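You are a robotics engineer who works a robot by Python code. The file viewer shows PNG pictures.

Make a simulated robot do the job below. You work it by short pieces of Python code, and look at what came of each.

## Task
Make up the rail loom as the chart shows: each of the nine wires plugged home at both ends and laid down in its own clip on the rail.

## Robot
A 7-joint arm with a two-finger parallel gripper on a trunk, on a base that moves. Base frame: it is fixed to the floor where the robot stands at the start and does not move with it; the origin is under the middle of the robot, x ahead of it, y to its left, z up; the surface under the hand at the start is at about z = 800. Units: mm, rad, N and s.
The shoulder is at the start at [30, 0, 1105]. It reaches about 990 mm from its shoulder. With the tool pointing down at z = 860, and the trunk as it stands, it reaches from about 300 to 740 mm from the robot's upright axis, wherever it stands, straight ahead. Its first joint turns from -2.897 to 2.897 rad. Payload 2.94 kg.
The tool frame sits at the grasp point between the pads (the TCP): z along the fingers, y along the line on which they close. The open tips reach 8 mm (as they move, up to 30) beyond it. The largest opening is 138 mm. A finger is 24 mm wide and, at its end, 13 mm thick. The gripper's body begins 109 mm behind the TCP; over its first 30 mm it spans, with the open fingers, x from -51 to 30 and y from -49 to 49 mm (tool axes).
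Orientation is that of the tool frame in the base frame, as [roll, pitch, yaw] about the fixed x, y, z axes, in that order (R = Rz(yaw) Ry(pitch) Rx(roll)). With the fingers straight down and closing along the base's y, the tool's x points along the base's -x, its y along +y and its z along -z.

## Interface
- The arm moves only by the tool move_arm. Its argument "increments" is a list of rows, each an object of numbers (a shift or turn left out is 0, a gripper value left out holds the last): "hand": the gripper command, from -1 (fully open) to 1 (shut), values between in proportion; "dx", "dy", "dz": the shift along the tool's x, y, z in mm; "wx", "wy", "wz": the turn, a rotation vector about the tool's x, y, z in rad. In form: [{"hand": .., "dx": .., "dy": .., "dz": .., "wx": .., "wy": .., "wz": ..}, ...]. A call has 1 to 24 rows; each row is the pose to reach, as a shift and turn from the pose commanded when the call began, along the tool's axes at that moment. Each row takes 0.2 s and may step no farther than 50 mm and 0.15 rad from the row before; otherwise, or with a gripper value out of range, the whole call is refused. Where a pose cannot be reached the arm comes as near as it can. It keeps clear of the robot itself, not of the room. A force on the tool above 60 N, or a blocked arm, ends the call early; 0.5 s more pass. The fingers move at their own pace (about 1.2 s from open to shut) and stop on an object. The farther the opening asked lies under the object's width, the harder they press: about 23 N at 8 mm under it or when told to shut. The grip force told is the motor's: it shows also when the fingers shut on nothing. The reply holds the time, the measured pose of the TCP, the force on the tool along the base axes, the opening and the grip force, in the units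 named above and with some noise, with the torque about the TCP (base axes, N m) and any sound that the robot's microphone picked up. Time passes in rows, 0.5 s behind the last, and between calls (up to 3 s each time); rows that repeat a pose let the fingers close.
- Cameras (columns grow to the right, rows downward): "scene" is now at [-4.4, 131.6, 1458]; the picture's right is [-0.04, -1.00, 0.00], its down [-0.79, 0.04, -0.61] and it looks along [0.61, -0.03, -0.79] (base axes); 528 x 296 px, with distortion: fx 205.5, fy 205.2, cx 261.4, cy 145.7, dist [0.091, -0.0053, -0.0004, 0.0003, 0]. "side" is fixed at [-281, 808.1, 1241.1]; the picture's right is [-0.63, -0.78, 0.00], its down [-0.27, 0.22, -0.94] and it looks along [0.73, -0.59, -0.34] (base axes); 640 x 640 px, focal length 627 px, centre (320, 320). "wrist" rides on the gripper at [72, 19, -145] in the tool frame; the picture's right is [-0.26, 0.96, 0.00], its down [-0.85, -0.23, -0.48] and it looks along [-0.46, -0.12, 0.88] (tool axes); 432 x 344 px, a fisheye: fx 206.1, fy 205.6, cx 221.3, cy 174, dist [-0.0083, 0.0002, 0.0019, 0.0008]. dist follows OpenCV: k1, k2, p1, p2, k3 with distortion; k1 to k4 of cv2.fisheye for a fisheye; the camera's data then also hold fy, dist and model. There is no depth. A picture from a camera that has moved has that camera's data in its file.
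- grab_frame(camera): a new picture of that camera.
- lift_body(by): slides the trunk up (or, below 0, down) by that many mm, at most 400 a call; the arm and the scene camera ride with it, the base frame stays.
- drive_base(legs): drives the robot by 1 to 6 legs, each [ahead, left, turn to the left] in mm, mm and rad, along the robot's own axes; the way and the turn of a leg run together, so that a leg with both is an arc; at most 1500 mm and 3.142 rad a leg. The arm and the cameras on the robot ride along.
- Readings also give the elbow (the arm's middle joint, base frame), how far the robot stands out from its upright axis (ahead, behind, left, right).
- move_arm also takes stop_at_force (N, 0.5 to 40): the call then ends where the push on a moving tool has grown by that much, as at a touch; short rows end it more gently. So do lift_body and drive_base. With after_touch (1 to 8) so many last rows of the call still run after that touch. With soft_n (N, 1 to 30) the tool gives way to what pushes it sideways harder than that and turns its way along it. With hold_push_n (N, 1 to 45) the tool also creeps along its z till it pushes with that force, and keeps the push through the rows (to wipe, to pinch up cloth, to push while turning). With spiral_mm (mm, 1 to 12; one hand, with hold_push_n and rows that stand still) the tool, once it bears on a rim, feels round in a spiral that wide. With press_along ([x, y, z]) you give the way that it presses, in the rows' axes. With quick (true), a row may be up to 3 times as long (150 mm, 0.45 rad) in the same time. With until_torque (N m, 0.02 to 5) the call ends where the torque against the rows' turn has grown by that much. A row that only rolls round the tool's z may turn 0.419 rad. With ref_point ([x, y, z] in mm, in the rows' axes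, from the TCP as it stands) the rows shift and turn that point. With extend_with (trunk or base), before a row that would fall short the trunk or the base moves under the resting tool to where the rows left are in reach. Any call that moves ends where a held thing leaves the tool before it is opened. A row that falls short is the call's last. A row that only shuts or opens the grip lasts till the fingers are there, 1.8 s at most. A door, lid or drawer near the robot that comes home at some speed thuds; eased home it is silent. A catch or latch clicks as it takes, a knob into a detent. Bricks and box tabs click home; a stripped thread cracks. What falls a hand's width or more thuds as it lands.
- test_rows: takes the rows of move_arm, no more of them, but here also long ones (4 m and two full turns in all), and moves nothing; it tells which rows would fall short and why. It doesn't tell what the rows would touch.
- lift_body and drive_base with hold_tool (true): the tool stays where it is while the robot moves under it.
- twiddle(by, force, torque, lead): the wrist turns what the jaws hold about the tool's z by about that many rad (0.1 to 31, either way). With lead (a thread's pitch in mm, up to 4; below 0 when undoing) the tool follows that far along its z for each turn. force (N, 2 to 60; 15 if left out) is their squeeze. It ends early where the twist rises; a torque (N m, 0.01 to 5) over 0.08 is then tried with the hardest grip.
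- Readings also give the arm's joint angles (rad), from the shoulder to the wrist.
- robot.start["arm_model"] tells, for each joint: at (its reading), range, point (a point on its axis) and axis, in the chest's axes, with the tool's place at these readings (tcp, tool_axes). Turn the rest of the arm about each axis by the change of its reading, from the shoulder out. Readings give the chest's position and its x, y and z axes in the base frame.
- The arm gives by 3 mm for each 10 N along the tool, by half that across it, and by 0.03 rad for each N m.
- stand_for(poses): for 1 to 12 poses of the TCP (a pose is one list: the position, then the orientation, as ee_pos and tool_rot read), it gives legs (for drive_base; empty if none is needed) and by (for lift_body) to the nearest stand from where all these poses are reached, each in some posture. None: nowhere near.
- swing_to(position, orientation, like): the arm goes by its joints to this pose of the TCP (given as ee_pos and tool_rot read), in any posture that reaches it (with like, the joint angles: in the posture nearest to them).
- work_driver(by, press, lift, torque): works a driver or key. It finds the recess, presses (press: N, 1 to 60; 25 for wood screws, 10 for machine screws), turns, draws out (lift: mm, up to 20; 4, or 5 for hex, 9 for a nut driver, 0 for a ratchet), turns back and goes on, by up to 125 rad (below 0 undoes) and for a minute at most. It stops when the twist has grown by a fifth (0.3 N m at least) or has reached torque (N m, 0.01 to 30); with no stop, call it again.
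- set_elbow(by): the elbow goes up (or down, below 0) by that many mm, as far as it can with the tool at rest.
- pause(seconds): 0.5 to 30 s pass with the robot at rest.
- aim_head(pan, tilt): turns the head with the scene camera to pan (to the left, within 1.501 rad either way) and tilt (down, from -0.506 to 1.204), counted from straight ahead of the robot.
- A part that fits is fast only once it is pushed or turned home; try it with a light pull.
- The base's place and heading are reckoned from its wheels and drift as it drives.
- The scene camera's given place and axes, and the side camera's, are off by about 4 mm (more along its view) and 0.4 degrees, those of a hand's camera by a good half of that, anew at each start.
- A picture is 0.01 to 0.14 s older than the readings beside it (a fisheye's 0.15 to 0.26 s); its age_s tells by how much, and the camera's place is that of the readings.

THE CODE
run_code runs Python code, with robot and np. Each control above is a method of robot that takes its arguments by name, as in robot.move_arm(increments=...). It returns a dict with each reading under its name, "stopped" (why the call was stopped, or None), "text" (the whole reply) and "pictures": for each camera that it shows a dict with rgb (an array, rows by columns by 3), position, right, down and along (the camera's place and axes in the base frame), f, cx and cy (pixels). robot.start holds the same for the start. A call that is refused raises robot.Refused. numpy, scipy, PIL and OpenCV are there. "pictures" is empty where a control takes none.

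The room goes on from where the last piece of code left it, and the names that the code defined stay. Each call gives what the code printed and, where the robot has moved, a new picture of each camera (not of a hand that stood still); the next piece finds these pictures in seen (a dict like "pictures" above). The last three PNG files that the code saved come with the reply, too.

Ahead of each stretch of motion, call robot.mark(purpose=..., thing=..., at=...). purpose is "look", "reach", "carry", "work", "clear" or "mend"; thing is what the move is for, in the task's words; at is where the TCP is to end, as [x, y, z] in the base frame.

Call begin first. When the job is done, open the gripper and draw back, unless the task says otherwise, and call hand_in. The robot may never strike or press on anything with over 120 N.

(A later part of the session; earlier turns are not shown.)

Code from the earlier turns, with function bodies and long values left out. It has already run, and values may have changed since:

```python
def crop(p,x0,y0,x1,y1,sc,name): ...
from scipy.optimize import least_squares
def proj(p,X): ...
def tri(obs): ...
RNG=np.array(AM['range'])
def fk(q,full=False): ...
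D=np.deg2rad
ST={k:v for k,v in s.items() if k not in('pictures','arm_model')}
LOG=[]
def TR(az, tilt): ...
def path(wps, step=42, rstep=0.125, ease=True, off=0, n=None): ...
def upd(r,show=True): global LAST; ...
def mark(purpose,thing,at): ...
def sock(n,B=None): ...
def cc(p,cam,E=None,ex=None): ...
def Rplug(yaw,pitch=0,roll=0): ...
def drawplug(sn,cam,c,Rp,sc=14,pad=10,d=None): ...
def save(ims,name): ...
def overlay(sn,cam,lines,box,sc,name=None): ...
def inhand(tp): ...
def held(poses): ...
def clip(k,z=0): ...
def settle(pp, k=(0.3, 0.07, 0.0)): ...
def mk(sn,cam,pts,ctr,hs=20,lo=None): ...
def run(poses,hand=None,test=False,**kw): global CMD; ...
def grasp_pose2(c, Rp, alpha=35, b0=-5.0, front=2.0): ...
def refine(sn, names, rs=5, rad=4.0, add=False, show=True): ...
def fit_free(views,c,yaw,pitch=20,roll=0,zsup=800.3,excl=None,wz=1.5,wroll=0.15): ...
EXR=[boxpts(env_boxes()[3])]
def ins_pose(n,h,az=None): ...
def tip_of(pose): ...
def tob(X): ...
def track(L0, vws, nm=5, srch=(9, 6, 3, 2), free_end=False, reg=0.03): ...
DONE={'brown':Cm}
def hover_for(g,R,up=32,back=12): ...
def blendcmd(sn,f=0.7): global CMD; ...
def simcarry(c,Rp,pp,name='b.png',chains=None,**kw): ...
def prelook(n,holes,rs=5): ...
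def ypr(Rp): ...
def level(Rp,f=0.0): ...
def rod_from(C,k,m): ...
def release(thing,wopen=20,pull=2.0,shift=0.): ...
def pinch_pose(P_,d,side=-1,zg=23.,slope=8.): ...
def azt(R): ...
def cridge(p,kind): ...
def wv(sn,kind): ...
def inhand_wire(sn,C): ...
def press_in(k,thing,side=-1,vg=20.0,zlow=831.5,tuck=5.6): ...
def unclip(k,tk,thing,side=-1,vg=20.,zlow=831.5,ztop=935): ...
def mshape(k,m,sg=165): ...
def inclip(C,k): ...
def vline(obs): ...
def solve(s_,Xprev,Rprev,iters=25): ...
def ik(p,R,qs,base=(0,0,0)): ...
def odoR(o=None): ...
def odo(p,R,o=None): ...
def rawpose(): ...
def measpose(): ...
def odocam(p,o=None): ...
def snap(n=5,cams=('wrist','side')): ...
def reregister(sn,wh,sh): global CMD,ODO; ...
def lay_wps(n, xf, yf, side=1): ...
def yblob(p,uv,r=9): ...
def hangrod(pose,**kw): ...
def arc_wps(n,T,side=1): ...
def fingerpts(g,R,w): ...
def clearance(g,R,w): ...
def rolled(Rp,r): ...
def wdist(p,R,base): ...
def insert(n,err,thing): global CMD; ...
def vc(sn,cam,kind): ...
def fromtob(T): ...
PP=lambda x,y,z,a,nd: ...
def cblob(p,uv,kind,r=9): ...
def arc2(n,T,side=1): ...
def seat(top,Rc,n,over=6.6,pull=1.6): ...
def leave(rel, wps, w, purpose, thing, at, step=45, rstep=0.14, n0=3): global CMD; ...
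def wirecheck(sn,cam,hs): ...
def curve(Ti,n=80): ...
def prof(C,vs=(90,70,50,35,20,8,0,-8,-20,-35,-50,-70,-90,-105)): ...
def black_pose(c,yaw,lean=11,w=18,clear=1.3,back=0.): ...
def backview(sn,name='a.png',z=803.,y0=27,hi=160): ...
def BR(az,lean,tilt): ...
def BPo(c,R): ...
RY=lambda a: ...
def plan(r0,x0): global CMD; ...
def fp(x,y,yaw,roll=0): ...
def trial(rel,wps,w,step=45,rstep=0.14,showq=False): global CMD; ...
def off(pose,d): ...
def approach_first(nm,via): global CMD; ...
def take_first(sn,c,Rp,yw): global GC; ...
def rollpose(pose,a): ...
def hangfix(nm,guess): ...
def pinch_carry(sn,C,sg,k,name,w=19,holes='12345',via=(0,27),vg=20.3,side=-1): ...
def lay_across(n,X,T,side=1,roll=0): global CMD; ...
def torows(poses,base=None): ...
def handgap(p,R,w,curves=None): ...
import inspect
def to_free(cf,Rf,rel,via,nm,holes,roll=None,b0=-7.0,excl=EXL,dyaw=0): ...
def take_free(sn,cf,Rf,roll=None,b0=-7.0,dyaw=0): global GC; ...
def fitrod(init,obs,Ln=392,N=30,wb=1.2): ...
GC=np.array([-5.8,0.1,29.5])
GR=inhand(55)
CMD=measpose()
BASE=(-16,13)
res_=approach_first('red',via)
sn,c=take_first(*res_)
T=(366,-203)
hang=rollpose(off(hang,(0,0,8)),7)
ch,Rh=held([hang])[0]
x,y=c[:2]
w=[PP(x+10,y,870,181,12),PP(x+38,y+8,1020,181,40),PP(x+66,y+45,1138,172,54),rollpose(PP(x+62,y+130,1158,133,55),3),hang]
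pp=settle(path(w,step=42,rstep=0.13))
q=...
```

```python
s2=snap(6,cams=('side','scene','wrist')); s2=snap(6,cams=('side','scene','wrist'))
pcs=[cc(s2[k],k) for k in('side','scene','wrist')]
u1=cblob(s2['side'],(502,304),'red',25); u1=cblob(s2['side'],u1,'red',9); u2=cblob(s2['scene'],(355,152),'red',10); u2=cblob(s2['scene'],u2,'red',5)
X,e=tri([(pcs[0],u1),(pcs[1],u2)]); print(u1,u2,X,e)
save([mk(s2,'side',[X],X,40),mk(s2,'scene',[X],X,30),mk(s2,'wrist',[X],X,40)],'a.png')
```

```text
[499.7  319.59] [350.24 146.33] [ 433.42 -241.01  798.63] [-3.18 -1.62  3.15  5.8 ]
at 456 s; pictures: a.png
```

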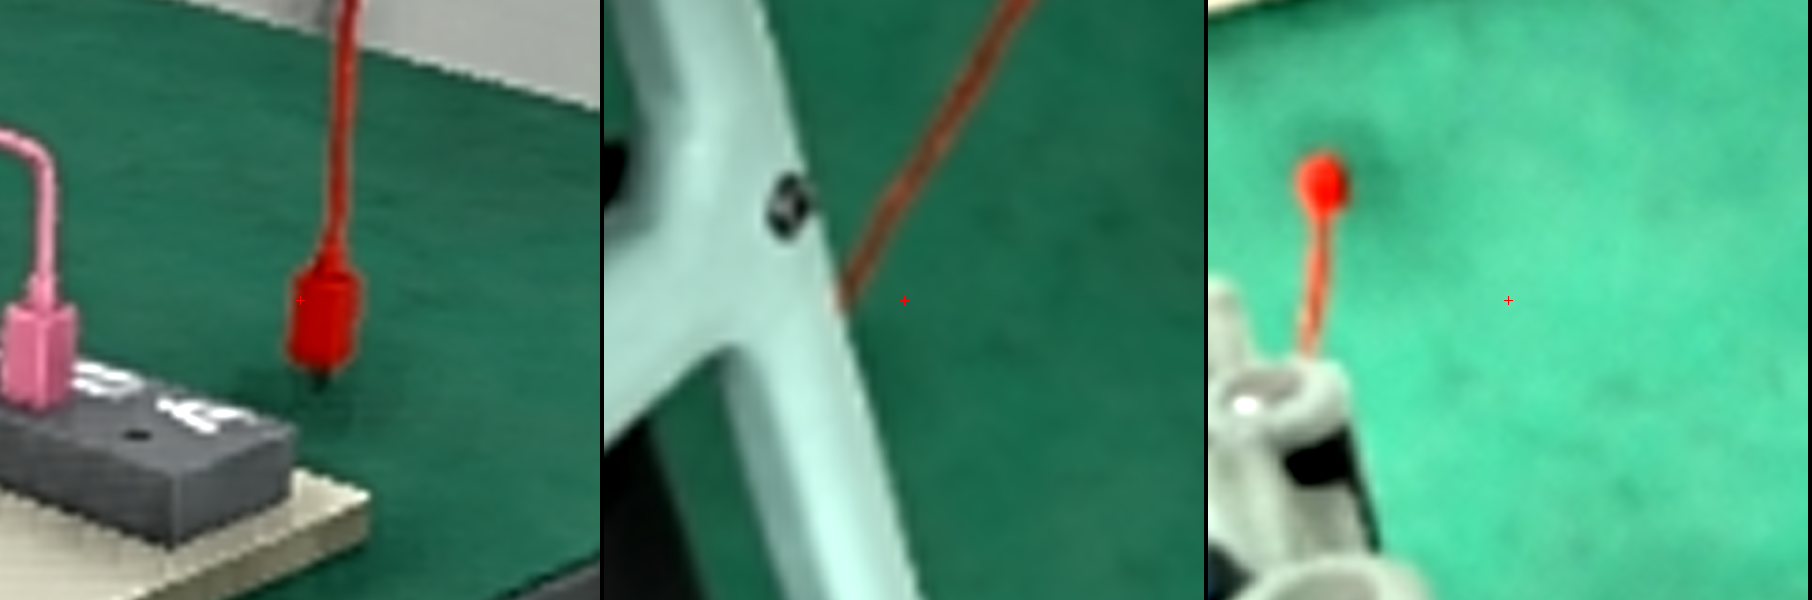

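```python
s2=snap(6,cams=('side','scene','wrist')); pcs=[cc(s2[k],k) for k in('side','scene','wrist')]
u1=cblob(s2['side'],(500,320),'red',14); u1=cblob(s2['side'],u1,'red',9)
u3=proj(pcs[2],X)[0]+np.array([1322-1508,185-300])/7.5; u3=cblob(s2['wrist'],u3,'red',7)
X,e=tri([(pcs[0],u1),(pcs[2],u3)]); print(u1,u3,X,e)
save([mk(s2,'side',[X],X,40),mk(s2,'scene',[X],X,30),mk(s2,'wrist',[X],X,40)],'a.png')
```

```text
[499.7 319.6] [247.9  128.23] [ 379.57 -174.34  826.13] [ 0.4  -0.06  0.33 -0.45]
at 456 s; pictures: a.png
```

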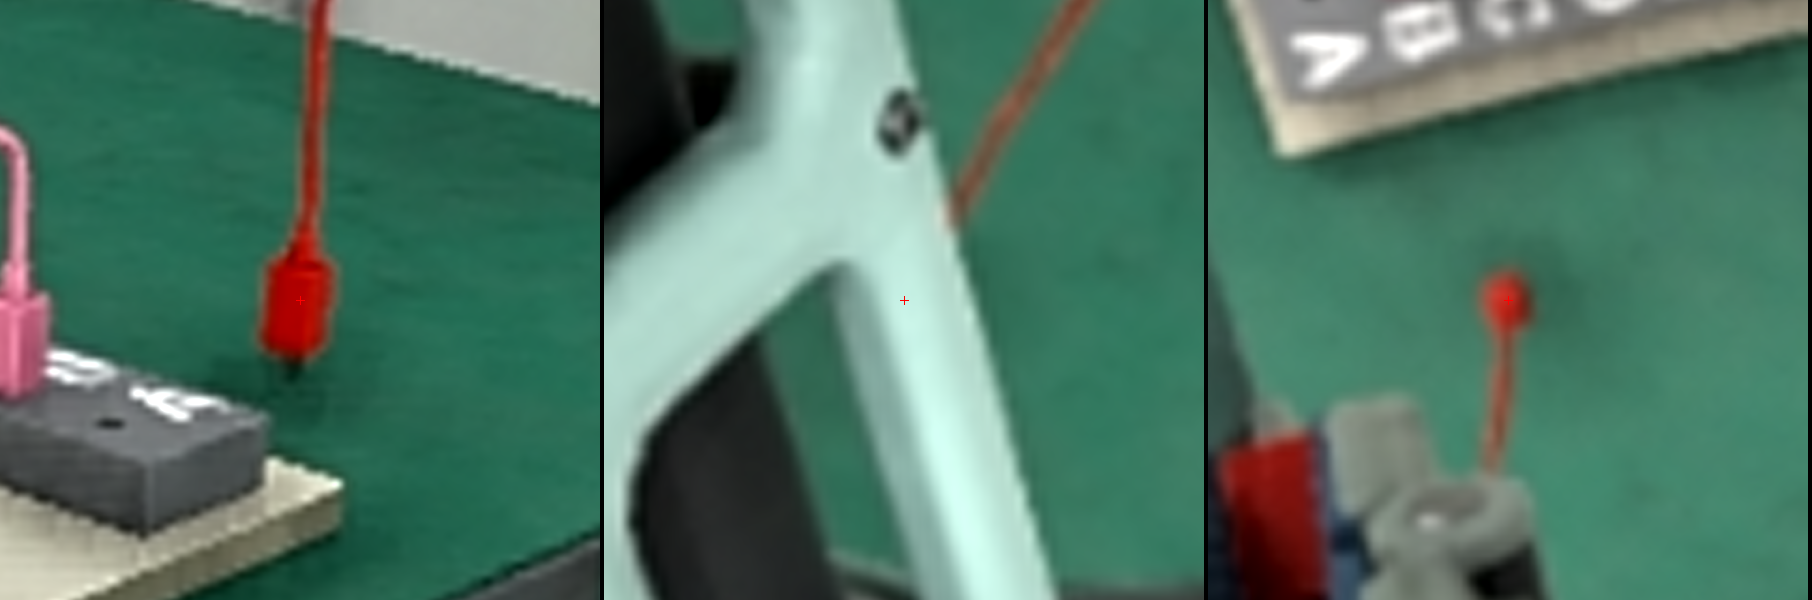

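```python
X=X-[0,0,0.8]
T=(358,-203)
pp,pp2=lay_across('2',X,T,-1,roll=9)
print(len(pp),len(pp2),run(pp+pp2,hand=1.0,test=True))
q=np.array(ST['joint angles'])
for p,R in pp2:
    hg=handgap(p,R,13); k=min(hg,key=hg.get); q,e=ik(p,R,q); print(held([(p,R)])[0][0].round(0),k,round(hg[k],0),round(np.linalg.norm((p-272*R[:,2])[:2]-[BASE[0]+30,BASE[1]])),q.round(2))
```

```text
[[346.0, -128.0, 1158.0], [347.0, -108.0, 1137.0], [356.0, -3.0, 1093.0], [364.0, 69.0, 1032.0], [370.0, 127.0, 948.0], [371.0, 176.0, 890.0], [371.0, 176.0, 858.0]]
7 16 every row is in reach
[ 346. -116. 1144.] pink 251.0 389 [-0.96  0.56 -1.8   1.7   0.45  1.66  0.7 ]
[ 348.  -86. 1125.] pink 226.0 380 [-1.1   0.56 -1.83  1.78  0.45  1.6   0.79]
[ 351.  -53. 1113.] pink 211.0 373 [-1.23  0.58 -1.85  1.83  0.45  1.56  0.88]
[ 355.  -20. 1101.] white 200.0 371 [-1.33  0.62 -1.86  1.86  0.47  1.53  0.97]
[ 358.   10. 1085.] white 186.0 372 [-1.41  0.68 -1.85  1.9   0.51  1.49  1.03]
[ 360.   37. 1063.] white 169.0 376 [-1.47  0.76 -1.83  1.94  0.56  1.45  1.08]
[ 363.   62. 1039.] blue 140.0 383 [-1.52  0.86 -1.81  1.97  0.62  1.42  1.12]
[ 365.   84. 1013.] blue 107.0 396 [-1.55  0.98 -1.77  1.99  0.69  1.41  1.15]
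[368. 102. 985.] blue 73.0 410 [-1.57  1.11 -1.74  1.99  0.76  1.4   1.17]
[369. 121. 956.] blue 42.0 427 [-1.6   1.25 -1.71  1.98  0.83  1.41  1.21]
[370. 144. 931.] blue 19.0 451 [-1.63  1.37 -1.68  1.93  0.88  1.45  1.27]
[371. 169. 909.] white 11.0 478 [-1.64  1.48 -1.66  1.85  0.91  1.5   1.35]
[371. 176. 876.] white 7.0 490 [-1.65  1.59 -1.63  1.82  0.97  1.52  1.38]
[371. 176. 864.] white 4.0 490 [-1.65  1.62 -1.62  1.82  1.    1.52  1.38]
[371. 176. 860.] white 3.0 490 [-1.65  1.63 -1.62  1.82  1.01  1.52  1.38]
[371. 176. 858.] white 3.0 490 [-1.65  1.63 -1.62  1.82  1.02  1.52  1.38]
at 456 s; pictures: scene, wrist, side
```

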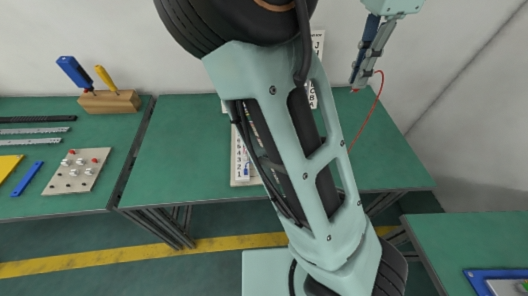

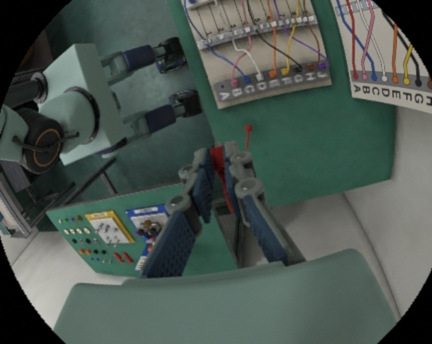

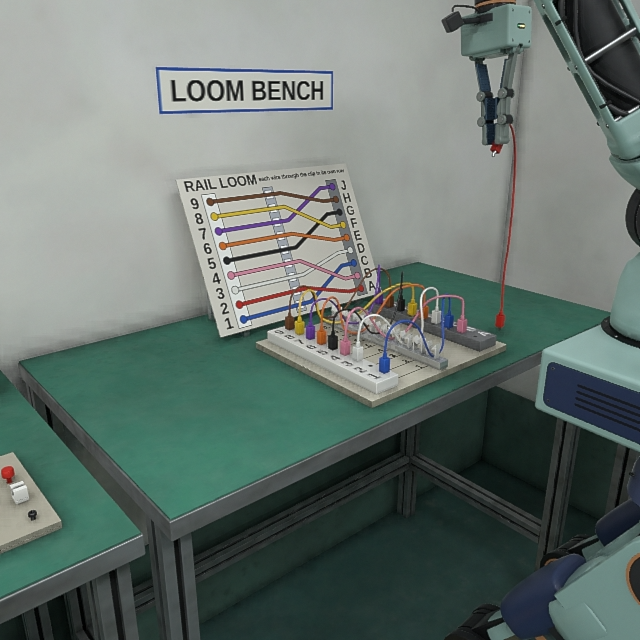

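```python
H=np.array([-4.4,131.6,1458.])
ds=[]
for r in LOG:
    if 'elbow' in r:
        b=r.get('robot x, y, heading',[0,0,0]); e=np.array(r['elbow'])-[b[0],b[1],0]; ds.append((round(np.linalg.norm(e-H)),e.round(0).tolist(),r['clock'],r['joint angles'][:3],(r['stopped'] or '')[:60]))
for d_ in sorted(ds)[:8]: print(d_)
print([d_ for d_ in ds if 'body' in d_[4] or 'near' in d_[4]])
print(ds[-1])
o=fk(np.array(ST['joint angles']),full=True); print(type(o),len(o))
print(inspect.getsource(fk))
```

```text
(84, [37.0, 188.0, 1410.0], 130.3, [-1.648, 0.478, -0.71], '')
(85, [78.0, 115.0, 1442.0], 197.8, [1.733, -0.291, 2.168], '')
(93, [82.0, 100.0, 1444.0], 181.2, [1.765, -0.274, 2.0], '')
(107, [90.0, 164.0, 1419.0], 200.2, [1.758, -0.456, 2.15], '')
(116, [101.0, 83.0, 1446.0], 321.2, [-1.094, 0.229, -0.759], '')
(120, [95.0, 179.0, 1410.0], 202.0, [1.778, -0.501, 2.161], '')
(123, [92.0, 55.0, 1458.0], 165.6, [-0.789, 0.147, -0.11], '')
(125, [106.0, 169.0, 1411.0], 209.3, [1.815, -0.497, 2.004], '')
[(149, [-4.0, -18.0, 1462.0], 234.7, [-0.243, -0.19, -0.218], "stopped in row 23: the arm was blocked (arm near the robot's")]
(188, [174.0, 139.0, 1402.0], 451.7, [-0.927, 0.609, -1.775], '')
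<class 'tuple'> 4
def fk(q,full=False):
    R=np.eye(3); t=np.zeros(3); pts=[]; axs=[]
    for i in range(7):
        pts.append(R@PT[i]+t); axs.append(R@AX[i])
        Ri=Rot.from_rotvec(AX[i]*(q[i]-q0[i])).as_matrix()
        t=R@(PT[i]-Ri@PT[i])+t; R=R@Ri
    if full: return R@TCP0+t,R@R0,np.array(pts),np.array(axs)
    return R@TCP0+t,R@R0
at 456 s; pictures: none, as the robot has not moved
```

```python
mark('carry','first plug of the red wire to socket 2',ins_pose('2',14.5)[0])
run(pp+pp2,hand=1.0)
sn=snap(12,cams=('wrist','side','scene'))
tp_=tip_of(sn['pose']); print(tp_-sock('2'))
ch,Rh=held([sn['pose']])[0]
save([mk(sn,'wrist',[tp_,sock('2')],tp_,16),mk(sn,'side',[tp_,sock('2')],tp_,16),drawplug(sn,'wrist',ch,Rh,pad=12)],'a.png')
```

```text
t 461.3 pos [370.2, 198.5, 880.2] rot [-3.136, 0.609, 1.596] F [-0.5, -0.5, -0.8] T [0.01, 0.0, 0.02] w 13.1 ff 22.9 q [-1.649, 1.508, -1.538, 1.805, 0.911, 1.436, 1.45] stop None {"joints allow a turn about the tool's z of": [1.745, -5.934], 'stops so far': 1}
[ 0.1  -1.02  4.7 ]
at 463 s; pictures: scene, wrist, side, a.png
```

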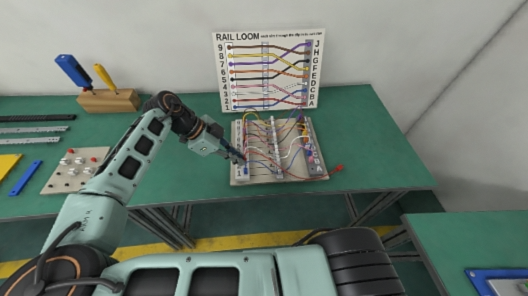

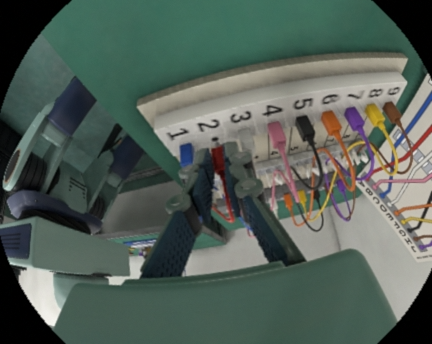

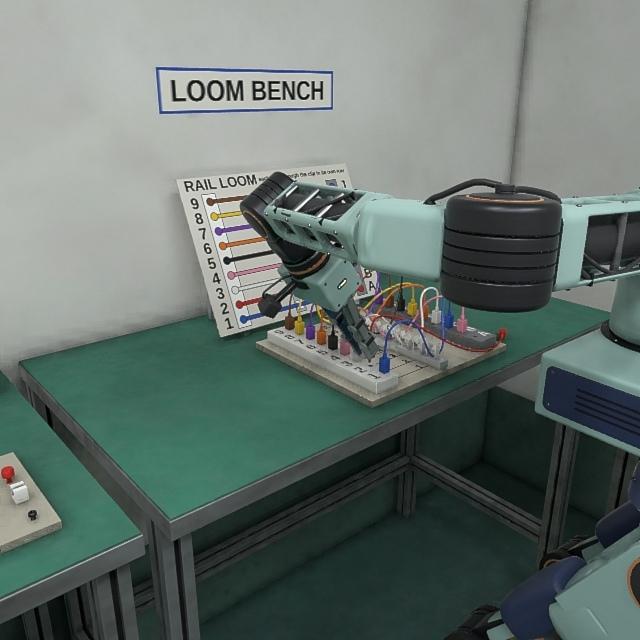

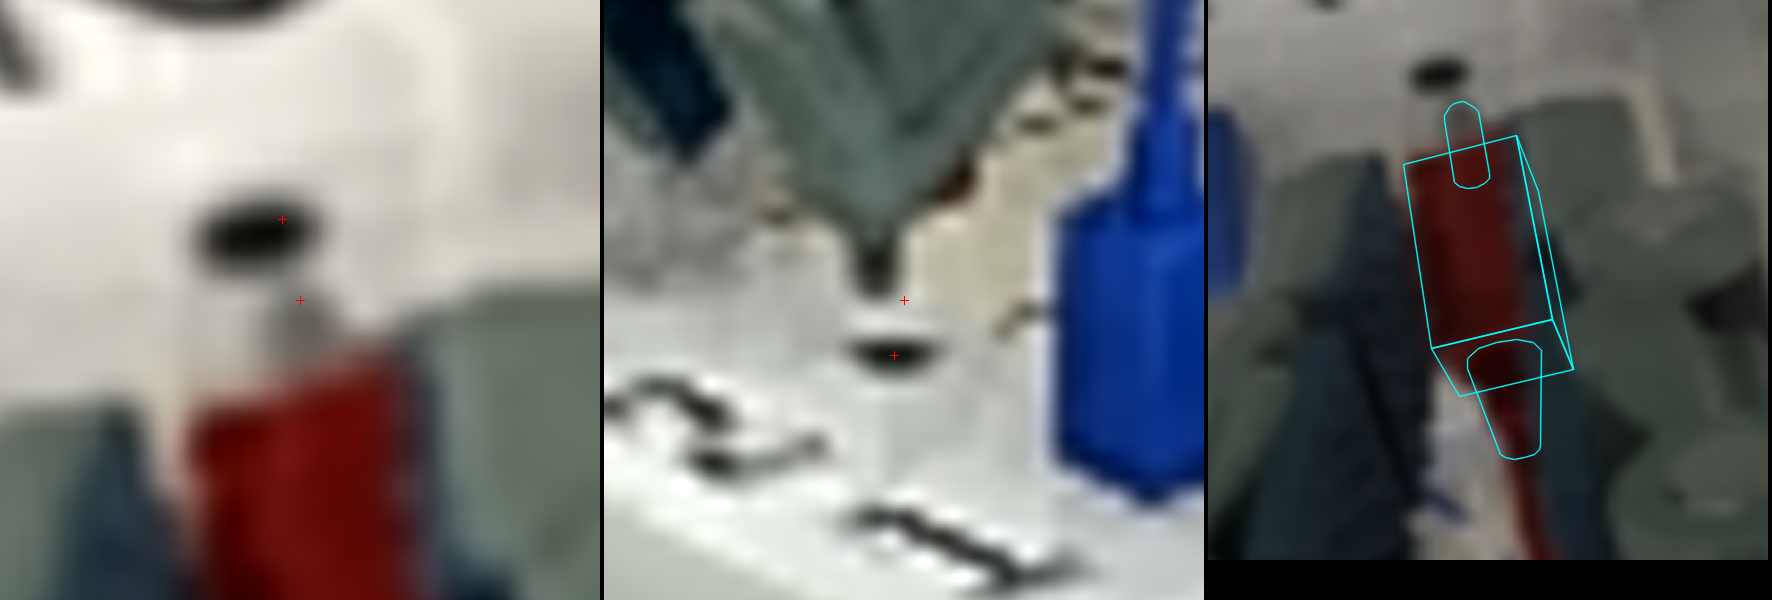

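```python
pcw=cc(sn['wrist'],'wrist'); pcs_=cc(sn['side'],'side'); S2=sock('2')
dw=np.array([301-256,300-234])/18.75; ds_=np.array([877-894,291-356])/18.75
def f(e): return np.concatenate([proj(pcw,S2+e)[0]-proj(pcw,S2)[0]-dw,proj(pcs_,S2+e)[0]-proj(pcs_,S2)[0]-ds_])
r=least_squares(f,np.array([0,0,4.])); print(r.x,r.fun)
refine(sn,['2'],rs=4,rad=3.5); print(tip_of(sn['pose'])-S2)
crop(sn['scene'],225,105,360,200,8,'b.png')
```

```text
[1.8  0.56 5.4 ] [ 0.01  0.04 -0.04  0.06]
holes [('2', [-1.3, 1.0])]
pose corr [ 1.39  0.29 -0.61  0.2  -0.51  0.22]
[ 1.51 -0.72  4.08]
at 463 s; pictures: b.png
```

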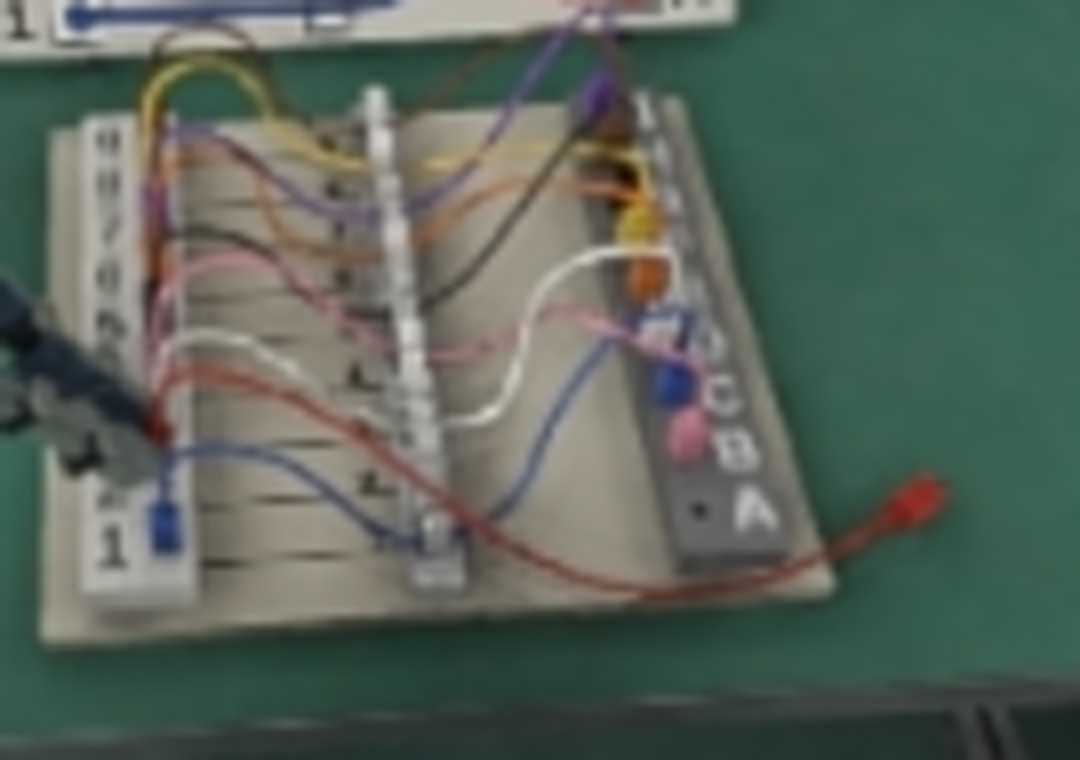

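```python
top,Rc,ok=insert('2',np.array([1.75,0.4,5.3]),'first plug of the red wire into socket 2'); print(ok)
if ok: print(seat(top,Rc,'2'))
```

```text
t 464.3 pos [369.7, 198.3, 872.5] rot [-3.137, 0.614, 1.595] F [0.7, -0.9, 4.8] T [-0.1, 0.01, 0.0] w 13.1 ff 22.3 q [-1.655, 1.518, -1.524, 1.808, 0.92, 1.424, 1.459] stop None {"joints allow a turn about the tool's z of": [1.745, -5.934], 'stops so far': 1}
depth (read) 2.4
True
t 465.4 pos [370.6, 199.3, 865.7] rot [3.141, 0.619, 1.594] F [-0.6, -0.3, 18.2] T [-0.29, 0.05, -0.05] w 13.1 ff 22.8 q [-1.655, 1.529, -1.51, 1.805, 0.925, 1.414, 1.47] stop None {"joints allow a turn about the tool's z of": [1.745, -5.934], 'heard': 'snap', 'stops so far': 1}
t 466.3 pos [370.7, 198.9, 865.9] rot [-3.138, 0.61, 1.595] F [1.5, -2.8, -2.9] T [-0.06, -0.02, 0.01] w 13.1 ff 23.2 q [-1.655, 1.518, -1.51, 1.813, 0.927, 1.41, 1.463] stop None {'mean force': [0.61, -2.6, -3.07], "joints allow a turn about the tool's z of": [1.745, -5.934], 'stops so far': 1}
zs -8.774000000000001
True
at 466 s; pictures: scene, wrist, side
```

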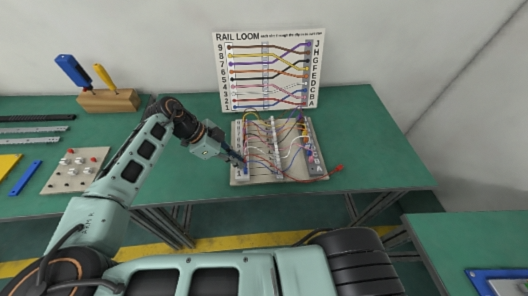

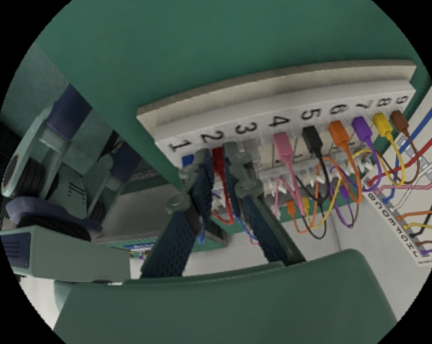

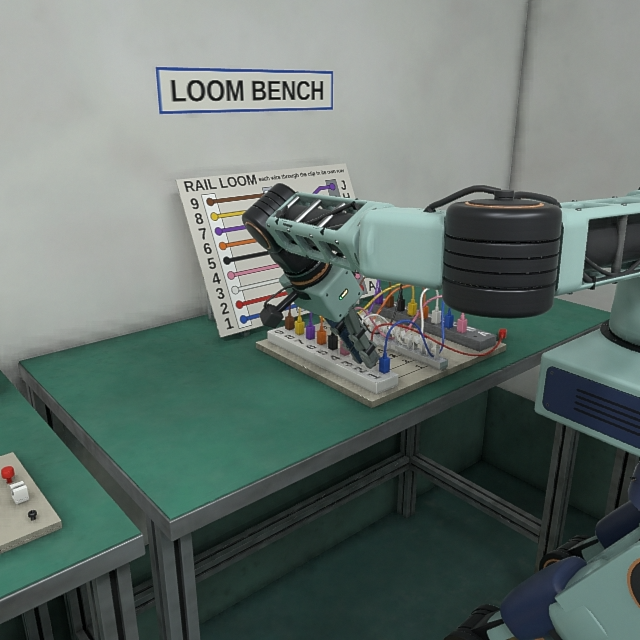

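```python
sn=snap(12,cams=('wrist','side','scene')); pcs=[cc(sn[k],k) for k in('side','scene')]
u1=cblob(sn['side'],(502,333),'red',9); u2=cblob(sn['scene'],(339,167),'red',5)
X,e=tri([(pcs[0],u1),(pcs[1],u2)]); print(X,e)
cf,Rf=fit_free([(sn,'side'),(sn,'scene')],X,-55,5,0,excl=EXR,wroll=0.02)
save([drawplug(sn,'side',cf,Rf,pad=18),drawplug(sn,'scene',cf,Rf,pad=14)],'a.png')
crop(sn['side'],360,290,530,400,7,'b.png'); crop(sn['scene'],225,105,360,200,8,'c.png')
```

```text
[ 361.36 -159.2   808.01] [ 0.23  0.11 -0.23 -0.43]
plug [ 361.18 -159.23  807.23] yaw -59.6 pitch 3.3 roll -4.4 low 800.2 rms 3.7
at 466 s; pictures: a.png, b.png, c.png
```

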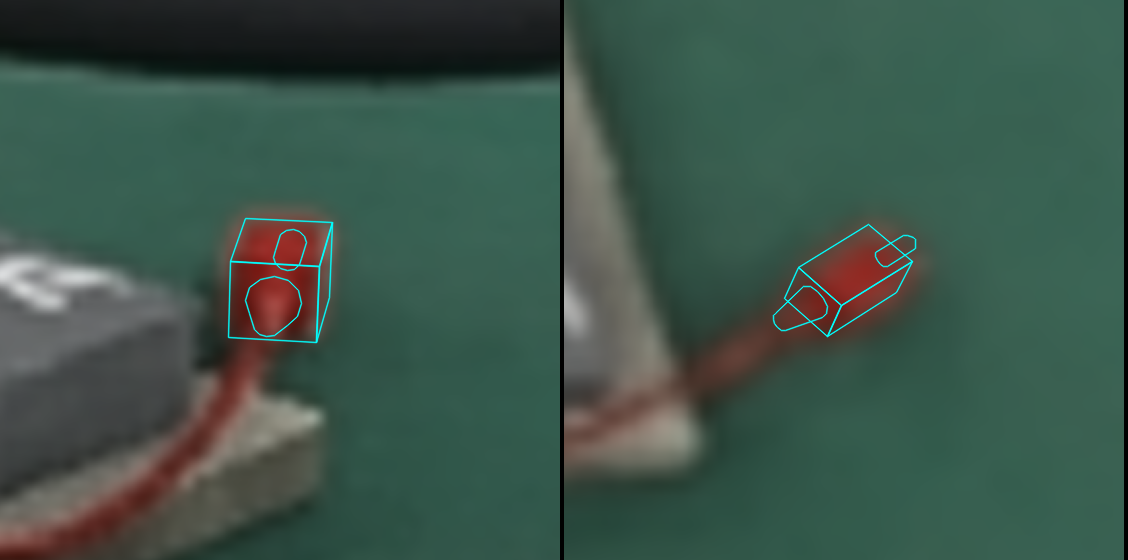

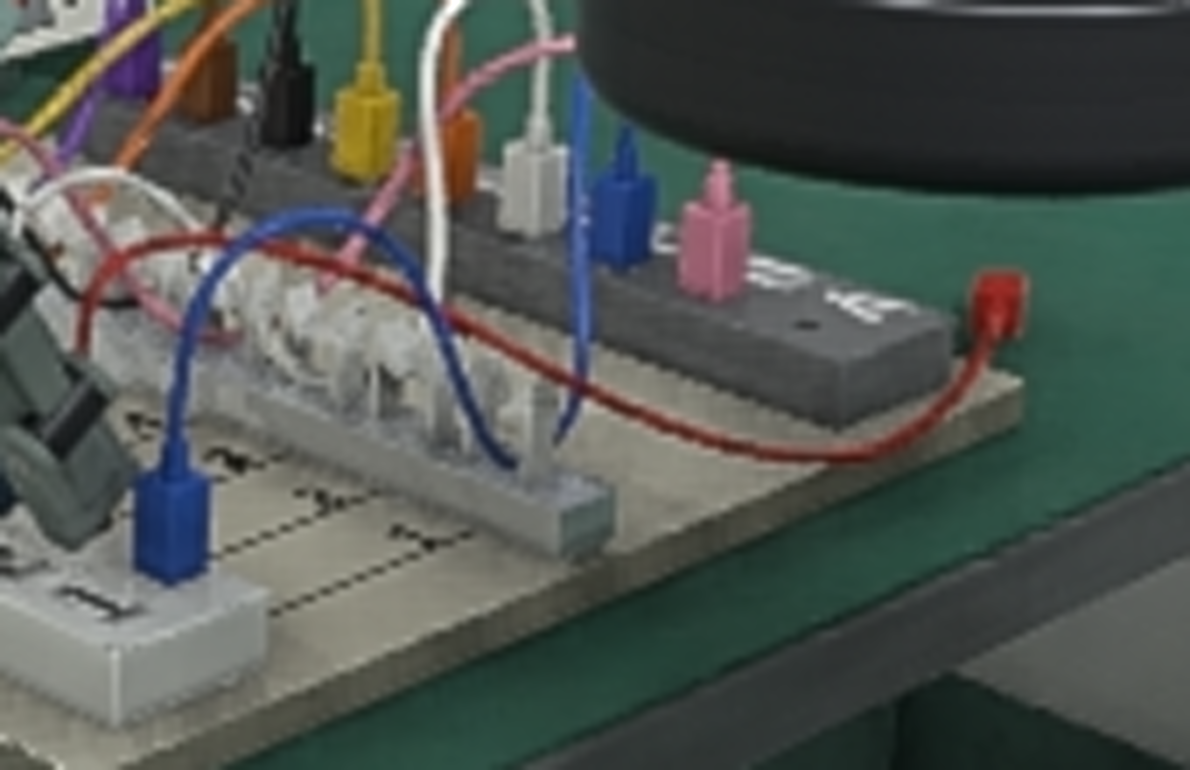

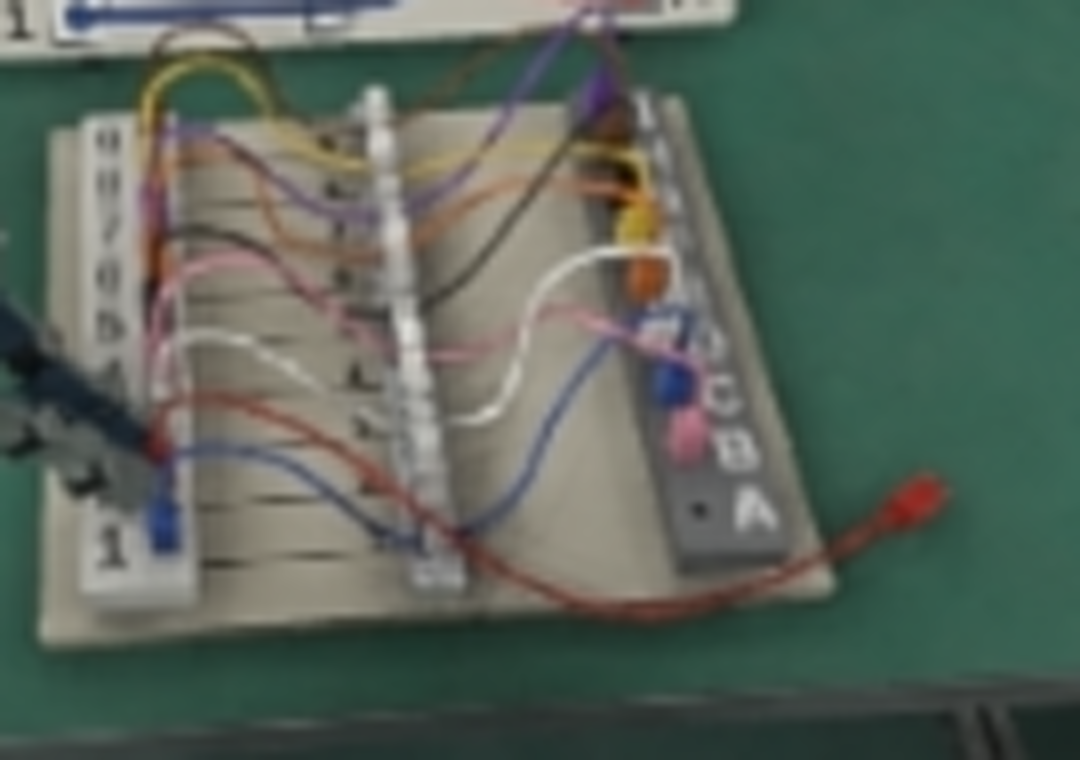

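```python
b_=cf-Rf[:,0]*11.4
init=curve([(30,115,856),(30,113,882),(27,95,899),(20,60,890),(8,20,865),(-5,-10,848),(-25,-50,832),(-35,-90,820),(-28,-135,815),(-12,-175,812),tuple(tob(b_))])
Cr=track(init,[vc(sn,'side','red'),vc(sn,'scene','red')],nm=5,srch=(9,6,4,3,2))
print(np.array([tob(x) for x in Cr[::4]]).round(0).tolist())
save([overlay(sn,'side',[Cr],(360,290,530,400),5),overlay(sn,'scene',[Cr],(225,125,360,200),7)],'a.png')
y_,p_,r0=ypr(Rf)
for al in (40,45,50,55):
  for dy in (0,-8,-12):
    g,Rg=grasp_pose2(cf,Rplug(D(y_+dy),D(p_),0),alpha=al,b0=-5,front=2.4); hv=hover_for(g,Rg,30,12)
    hg=handgap(g,Rg,24)
    print(al,dy,g.round(0),'pink',round(hg['pink'],1),'low',round(fingerpts(g,Rg,24)[:,2].min(),1),round(wdist(g,Rg,BASE)),round(wdist(*hv,BASE)))
```

```text
length 398 top 897, med res 0.07
[[30.0, 115.0, 856.0], [31.0, 113.0, 882.0], [28.0, 92.0, 897.0], [21.0, 66.0, 892.0], [12.0, 43.0, 881.0], [0.0, 22.0, 869.0], [-12.0, 2.0, 855.0], [-23.0, -18.0, 842.0], [-32.0, -41.0, 831.0], [-39.0, -66.0, 823.0], [-40.0, -92.0, 818.0], [-36.0, -119.0, 817.0], [-27.0, -144.0, 816.0], [-15.0, -169.0, 814.0], [-3.0, -192.0, 811.0]]
40 0 [ 352. -143.  831.] pink 23.3 low 802.7 254 239
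40 -8 [ 354. -142.  831.] pink 11.9 low 802.7 280 268
40 -12 [ 355. -141.  831.] pink 6.1 low 802.7 294 283
45 0 [ 352. -144.  832.] pink 23.5 low 802.8 256 244
45 -8 [ 354. -143.  832.] pink 13.3 low 802.8 281 271
45 -12 [ 355. -142.  832.] pink 8.6 low 802.8 293 285
50 0 [ 353. -145.  832.] pink 24.6 low 802.8 263 253
50 -8 [ 355. -144.  832.] pink 16.5 low 802.8 284 276
50 -12 [ 356. -143.  832.] pink 13.5 low 802.8 296 289
55 0 [ 353. -146.  833.] pink 26.9 low 802.9 272 265
55 -8 [ 355. -145.  833.] pink 21.5 low 802.9 291 285
55 -12 [ 356. -145.  833.] pink 17.5 low 802.9 301 295
at 466 s; pictures: a.png
```

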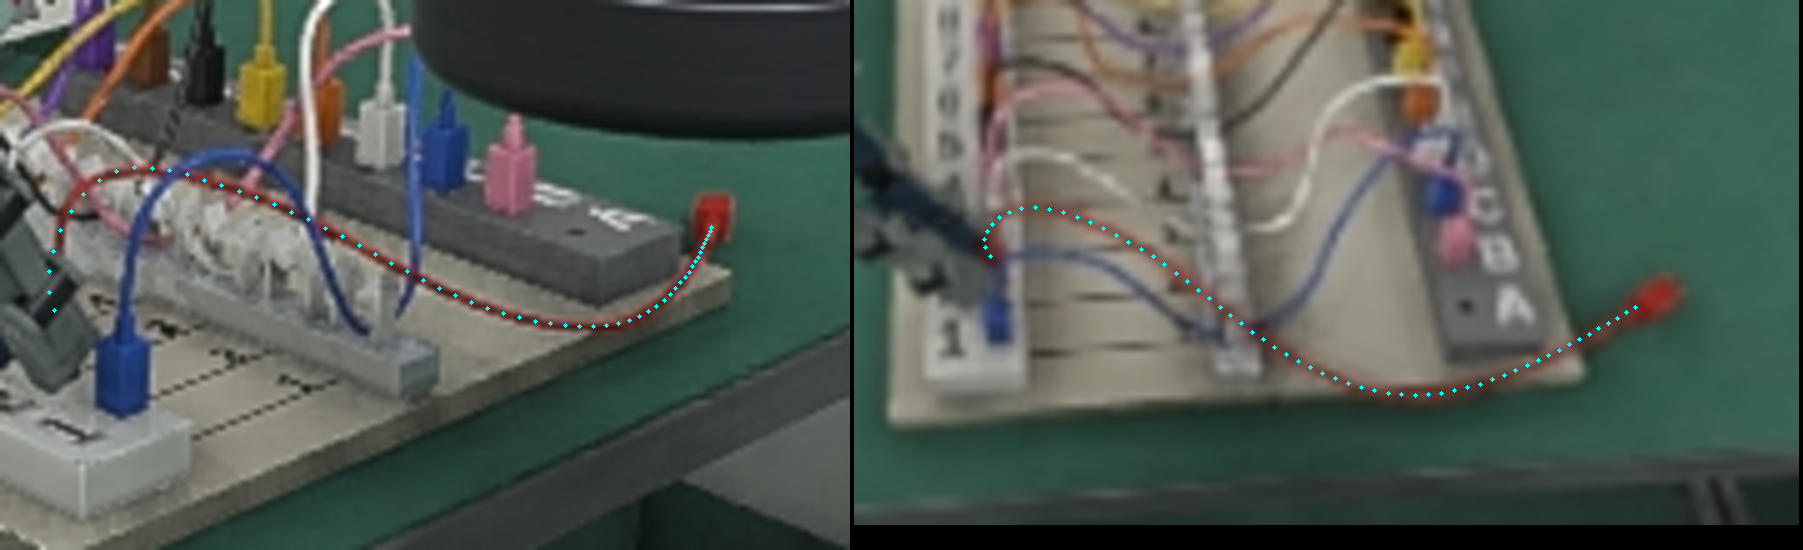

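```python
print(RNG.round(2).tolist())
g,Rg=grasp_pose2(cf,Rplug(D(y_-3),D(p_),0),alpha=40,b0=-5,front=2.4); hv=hover_for(g,Rg,30,12)
GCs,GRs=GC.copy(),GR.copy(); GC=(cf-g)@Rg; GR=inhand(50); insA=ins_pose('A',0); GC,GR=GCs,GRs
def chain(wps,base,q=None,show=4,start=None):
    global CMD
    CM0=CMD
    if start: CMD=start
    pp=path(wps,step=45,rstep=0.14); CMD=CM0
    q=np.array(ST['joint angles']) if q is None else q
    for i,(p,R) in enumerate(pp):
        q,e=ik(p,R,q,base)
        if i%show==0 or i==len(pp)-1: print(p.round(0),q.round(2),round(e,1))
    return q
for nm,via in (('ccw',[((372,235,985),TR(91,-26)),((372,120,1005),TR(170,-3)),((350,-60,975),TR(265,22))]),('cw',[((372,235,985),TR(91,-26)),((372,120,1005),TR(40,-3)),((350,-60,975),TR(-35,22))])):
    print(nm); q=chain(via+[hv,(g,Rg)],(-60,0,0),show=6); q=chain([(g+[0,0,120],TR(-75,10)),insA],(-60,0,0),q,show=5,start=(g,Rg))
```

```text
[[-2.86, 2.86], [-1.47, 2.06], [-2.57, 2.57], [0.03, 2.57], [-2.86, 2.86], [-2.01, 2.01], [-3.0, 3.0]]
ccw
[370. 205. 890.] [-1.49  1.46 -1.52  1.62  0.88  1.44  1.47] 0.0
[372. 213. 997.] [-1.54  1.08 -1.58  1.73  0.79  1.35  0.93] 0.0
[ 372.  131. 1005.] [-1.4   0.86 -1.59  1.94  0.88  1.27 -0.19] 0.0
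[ 365.   50. 1000.] [-1.21  0.92 -1.58  1.9   0.79  1.35 -1.09] 0.0
[351. -40. 981.] [-1.16  0.98 -1.59  2.    0.71  1.16 -1.99] 0.0
[ 348. -128.  886.] [-1.19  1.09 -1.3   2.4   1.32  0.28 -3.  ] 0.0
[ 352. -142.  831.] [-0.91  0.96 -0.9   2.4   0.67 -0.17 -2.39] 0.0
[ 352. -142.  850.] [-0.9   0.87 -0.96  2.4   0.71 -0.08 -2.51] 0.0
[ 352. -142.  950.] [-0.63  0.53 -1.15  2.04  0.53  0.84 -2.62] 0.0
[349. -98. 905.] [-0.23  0.86 -1.06  1.88  1.05  1.48 -2.95] 0.0
[347. -77. 864.] [-0.12  1.   -0.96  1.86  1.17  1.6  -3.  ] 0.0
cw
[370. 206. 891.] [-1.49  1.46 -1.52  1.62  0.88  1.44  1.48] 0.0
[ 372.  187. 1001.] [-1.38  1.07 -1.56  1.68  0.83  1.52  1.77] 0.0
[ 368.   69. 1002.] [-1.31  0.84 -1.63  2.01  0.9   1.24  2.17] 0.0
[351. -42. 981.] [-1.32  0.77 -1.72  2.3   1.    0.83  2.65] 0.0
[ 350. -139.  852.] [-1.26  1.6  -1.38  2.42  1.83  0.66  3.  ] 0.0
[ 352. -142.  831.] [-1.24  1.66 -1.34  2.4   1.9   0.67  3.  ] 0.0
[ 352. -142.  850.] [-1.19  1.51 -1.38  2.4   1.79  0.65  2.98] 0.0
[ 352. -142.  950.] [-0.56  1.79 -2.09  2.06  1.56  2.01  3.  ] 8.9
[349. -98. 905.] [-0.37  1.39 -1.56  1.95  1.42  2.01  3.  ] 31.0
[347. -77. 864.] [-0.29  1.38 -1.35  1.94  1.45  2.01  3.  ] 35.6
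at 466 s; pictures: none, as the robot has not moved
```

```python
rel=release('first plug of the red wire',18,pull=1.6,shift=-0.8)
via=[((378,222,960),TR(94,-27)),((392,190,1000),TR(115,-15))]
cur=dict(DONE,red=Cr[5:])
rows=trial(rel,via,20)
for p,R,h in rows:
    hg=handgap(p,R,19,cur); k=min(hg,key=hg.get); print(p.round(0),k,round(hg[k],0),end=' | ')
print()
rel=release('first plug of the red wire',18,pull=1.6,shift=-0.8)
ok=leave(rel,via,20,'reach','free plug of the red wire',g,n0=2)
if ok:
    r=upd(robot.drive_base(legs=[[-60,0,0]])); print(ST['robot x, y, heading']); CMD=measpose()
```

```text
14 every row is in reach
[369. 197. 866.] white 1.0 | [368. 197. 866.] white 1.0 | [368. 201. 873.] blue 3.0 | [368. 208. 886.] blue 8.0 | [368. 219. 909.] white 19.0 | [371. 221. 928.] white 28.0 | [378. 222. 961.] white 52.0 | [384. 219. 978.] white 64.0 | [388. 211. 992.] white 71.0 | [391. 198. 999.] white 73.0 | [ 392.  192. 1000.] white 71.0 | [ 392.  190. 1000.] white 71.0 | [ 392.  190. 1000.] white 71.0 | [ 392.  190. 1000.] white 71.0 | 
14 every row is in reach
t 468.5 pos [377.3, 223.8, 961.9] rot [3.141, 0.465, 1.648] F [0.6, -1.1, 0.2] T [-0.03, 0.0, -0.01] w 20.2 ff 0.2 q [-1.649, 1.328, -1.658, 1.78, 0.86, 1.499, 1.354] stop None {"joints allow a turn about the tool's z of": [1.92, -5.411], 'stops so far': 1}
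t 470.0 pos [391.8, 191.9, 1001.3] rot [3.139, 0.264, 2.007] F [-0.8, 0.3, 0.8] T [-0.03, 0.0, -0.01] w 20.2 ff 0.0 q [-1.658, 1.086, -1.702, 1.944, 0.876, 1.33, 0.859] stop None {'mean force': [0.31, 0.37, -0.27], "joints allow a turn about the tool's z of": [2.443, -4.712], 'stops so far': 1}
t 471.2 pos [331.8, 191.0, 998.9] rot [3.139, 0.264, 2.007] F [-0.8, 0.0, -0.1] T [0.02, -0.04, 0.03] w 20.2 ff 0.0 q [-1.656, 1.087, -1.7, 1.943, 0.876, 1.33, 0.859] stop None {'stops so far': 1}
[-81.7, 14.4, -0.006]
at 471 s; pictures: scene, wrist, side
```

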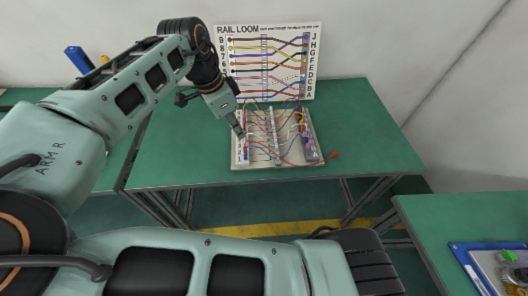

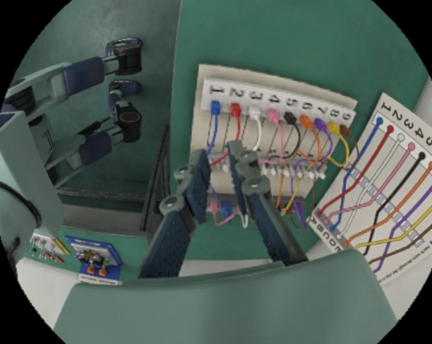

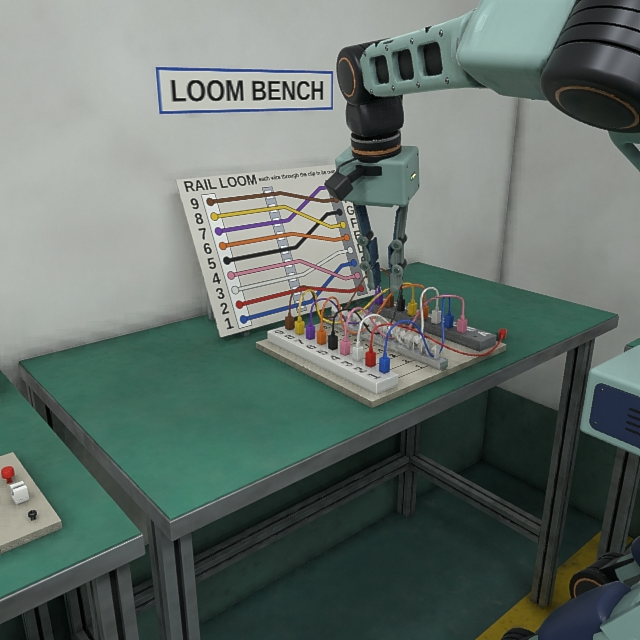

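```python
BASE=(-78,14)
sn=snap(12,cams=('wrist','side','scene'))
top_=[sock(n)+[0,0,22.8] for n in '1234']
save([mk(sn,'wrist',[sock('A')]+top_,clip(2,832),70),mk(sn,'scene',[sock('A')],sock('A'),16)],'a.png')
cfs=fit_free([(sn,'scene')],cf,*ypr(Rf),excl=EXR,wroll=0.1); cfs=fit_free([(sn,'side'),(sn,'scene')],cf,*ypr(Rf),excl=EXR,wroll=0.05)
g,Rg=grasp_pose2(cf,Rplug(D(y_-3),D(p_),0),alpha=40,b0=-5,front=2.4); hv=hover_for(g,Rg,30,12)
via=[((345,70,1003),TR(190,0)),((348,-70,968),TR(266,24))]
rows=trial([],via+[hv],24,showq=True)
for p,R,h in rows:
    hg=handgap(p,R,24,cur); k=min(hg,key=hg.get); print(p.round(0),k,round(hg[k],0),round(wdist(p,R,BASE)),end=' | ')
print(); print(run([r_[:2] for r_ in rows]+[(g,Rg)],hand=0,test=True))
```

```text
plug [ 357.93 -158.84  809.01] yaw -65.1 pitch -12.6 roll -4.4 low 800.3 rms 1.9
plug [ 360.99 -159.24  806.85] yaw -61.1 pitch -1.7 roll -6.2 low 800.0 rms 4.0
[-1.64  1.07 -1.7   1.97  0.89  1.31  0.76] 0.0 | [-1.55  0.97 -1.71  2.04  0.92  1.27  0.05] 0.0 | [-1.36  0.92 -1.69  2.04  0.93  1.34 -0.66] 0.0 | [-1.2   0.98 -1.67  1.97  0.87  1.41 -1.26] 0.0 | [-1.15  1.08 -1.66  1.98  0.82  1.32 -1.82] 0.0 | [-1.16  1.18 -1.66  2.1   0.89  1.09 -2.4 ] 0.0 | [-1.14  1.01 -1.21  2.41  1.3   0.15 -3.  ] 0.1 | [-1.    0.87 -1.01  2.43  1.02 -0.11 -2.8 ] 0.0 | 
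29 every row is in reach
[334. 183. 999.] blue 65.0 447 | [ 335.  172. 1001.] blue 63.0 439 | [ 337.  160. 1001.] blue 61.0 433 | [ 338.  148. 1002.] blue 61.0 428 | [ 340.  136. 1002.] blue 61.0 424 | [ 341.  124. 1003.] blue 61.0 423 | [ 342.  112. 1003.] blue 61.0 422 | [ 343.   99. 1003.] blue 64.0 424 | [ 344.   87. 1003.] blue 68.0 426 | [ 345.   74. 1003.] blue 74.0 430 | [ 345.   61. 1003.] blue 79.0 436 | [ 346.   48. 1002.] blue 85.0 442 | [ 346.   34. 1000.] blue 83.0 445 | [347.  20. 998.] blue 77.0 448 | [347.   6. 995.] blue 73.0 448 | [347.  -8. 991.] pink 67.0 446 | [347. -22. 987.] pink 61.0 443 | [348. -36. 982.] pink 56.0 438 | [348. -50. 977.] pink 52.0 432 | [348. -63. 971.] pink 50.0 424 | [348. -77. 964.] pink 49.0 409 | [348. -90. 950.] pink 47.0 387 | [ 348. -103.  930.] pink 41.0 362 | [ 348. -116.  906.] pink 37.0 339 | [ 348. -129.  881.] pink 24.0 318 | [ 348. -133.  872.] pink 24.0 312 | [ 348. -135.  869.] pink 24.0 310 | [ 348. -135.  869.] pink 24.0 310 | [ 348. -135.  869.] pink 24.0 310 | 
every row is in reach
at 471 s; pictures: scene, wrist, side, a.png
```

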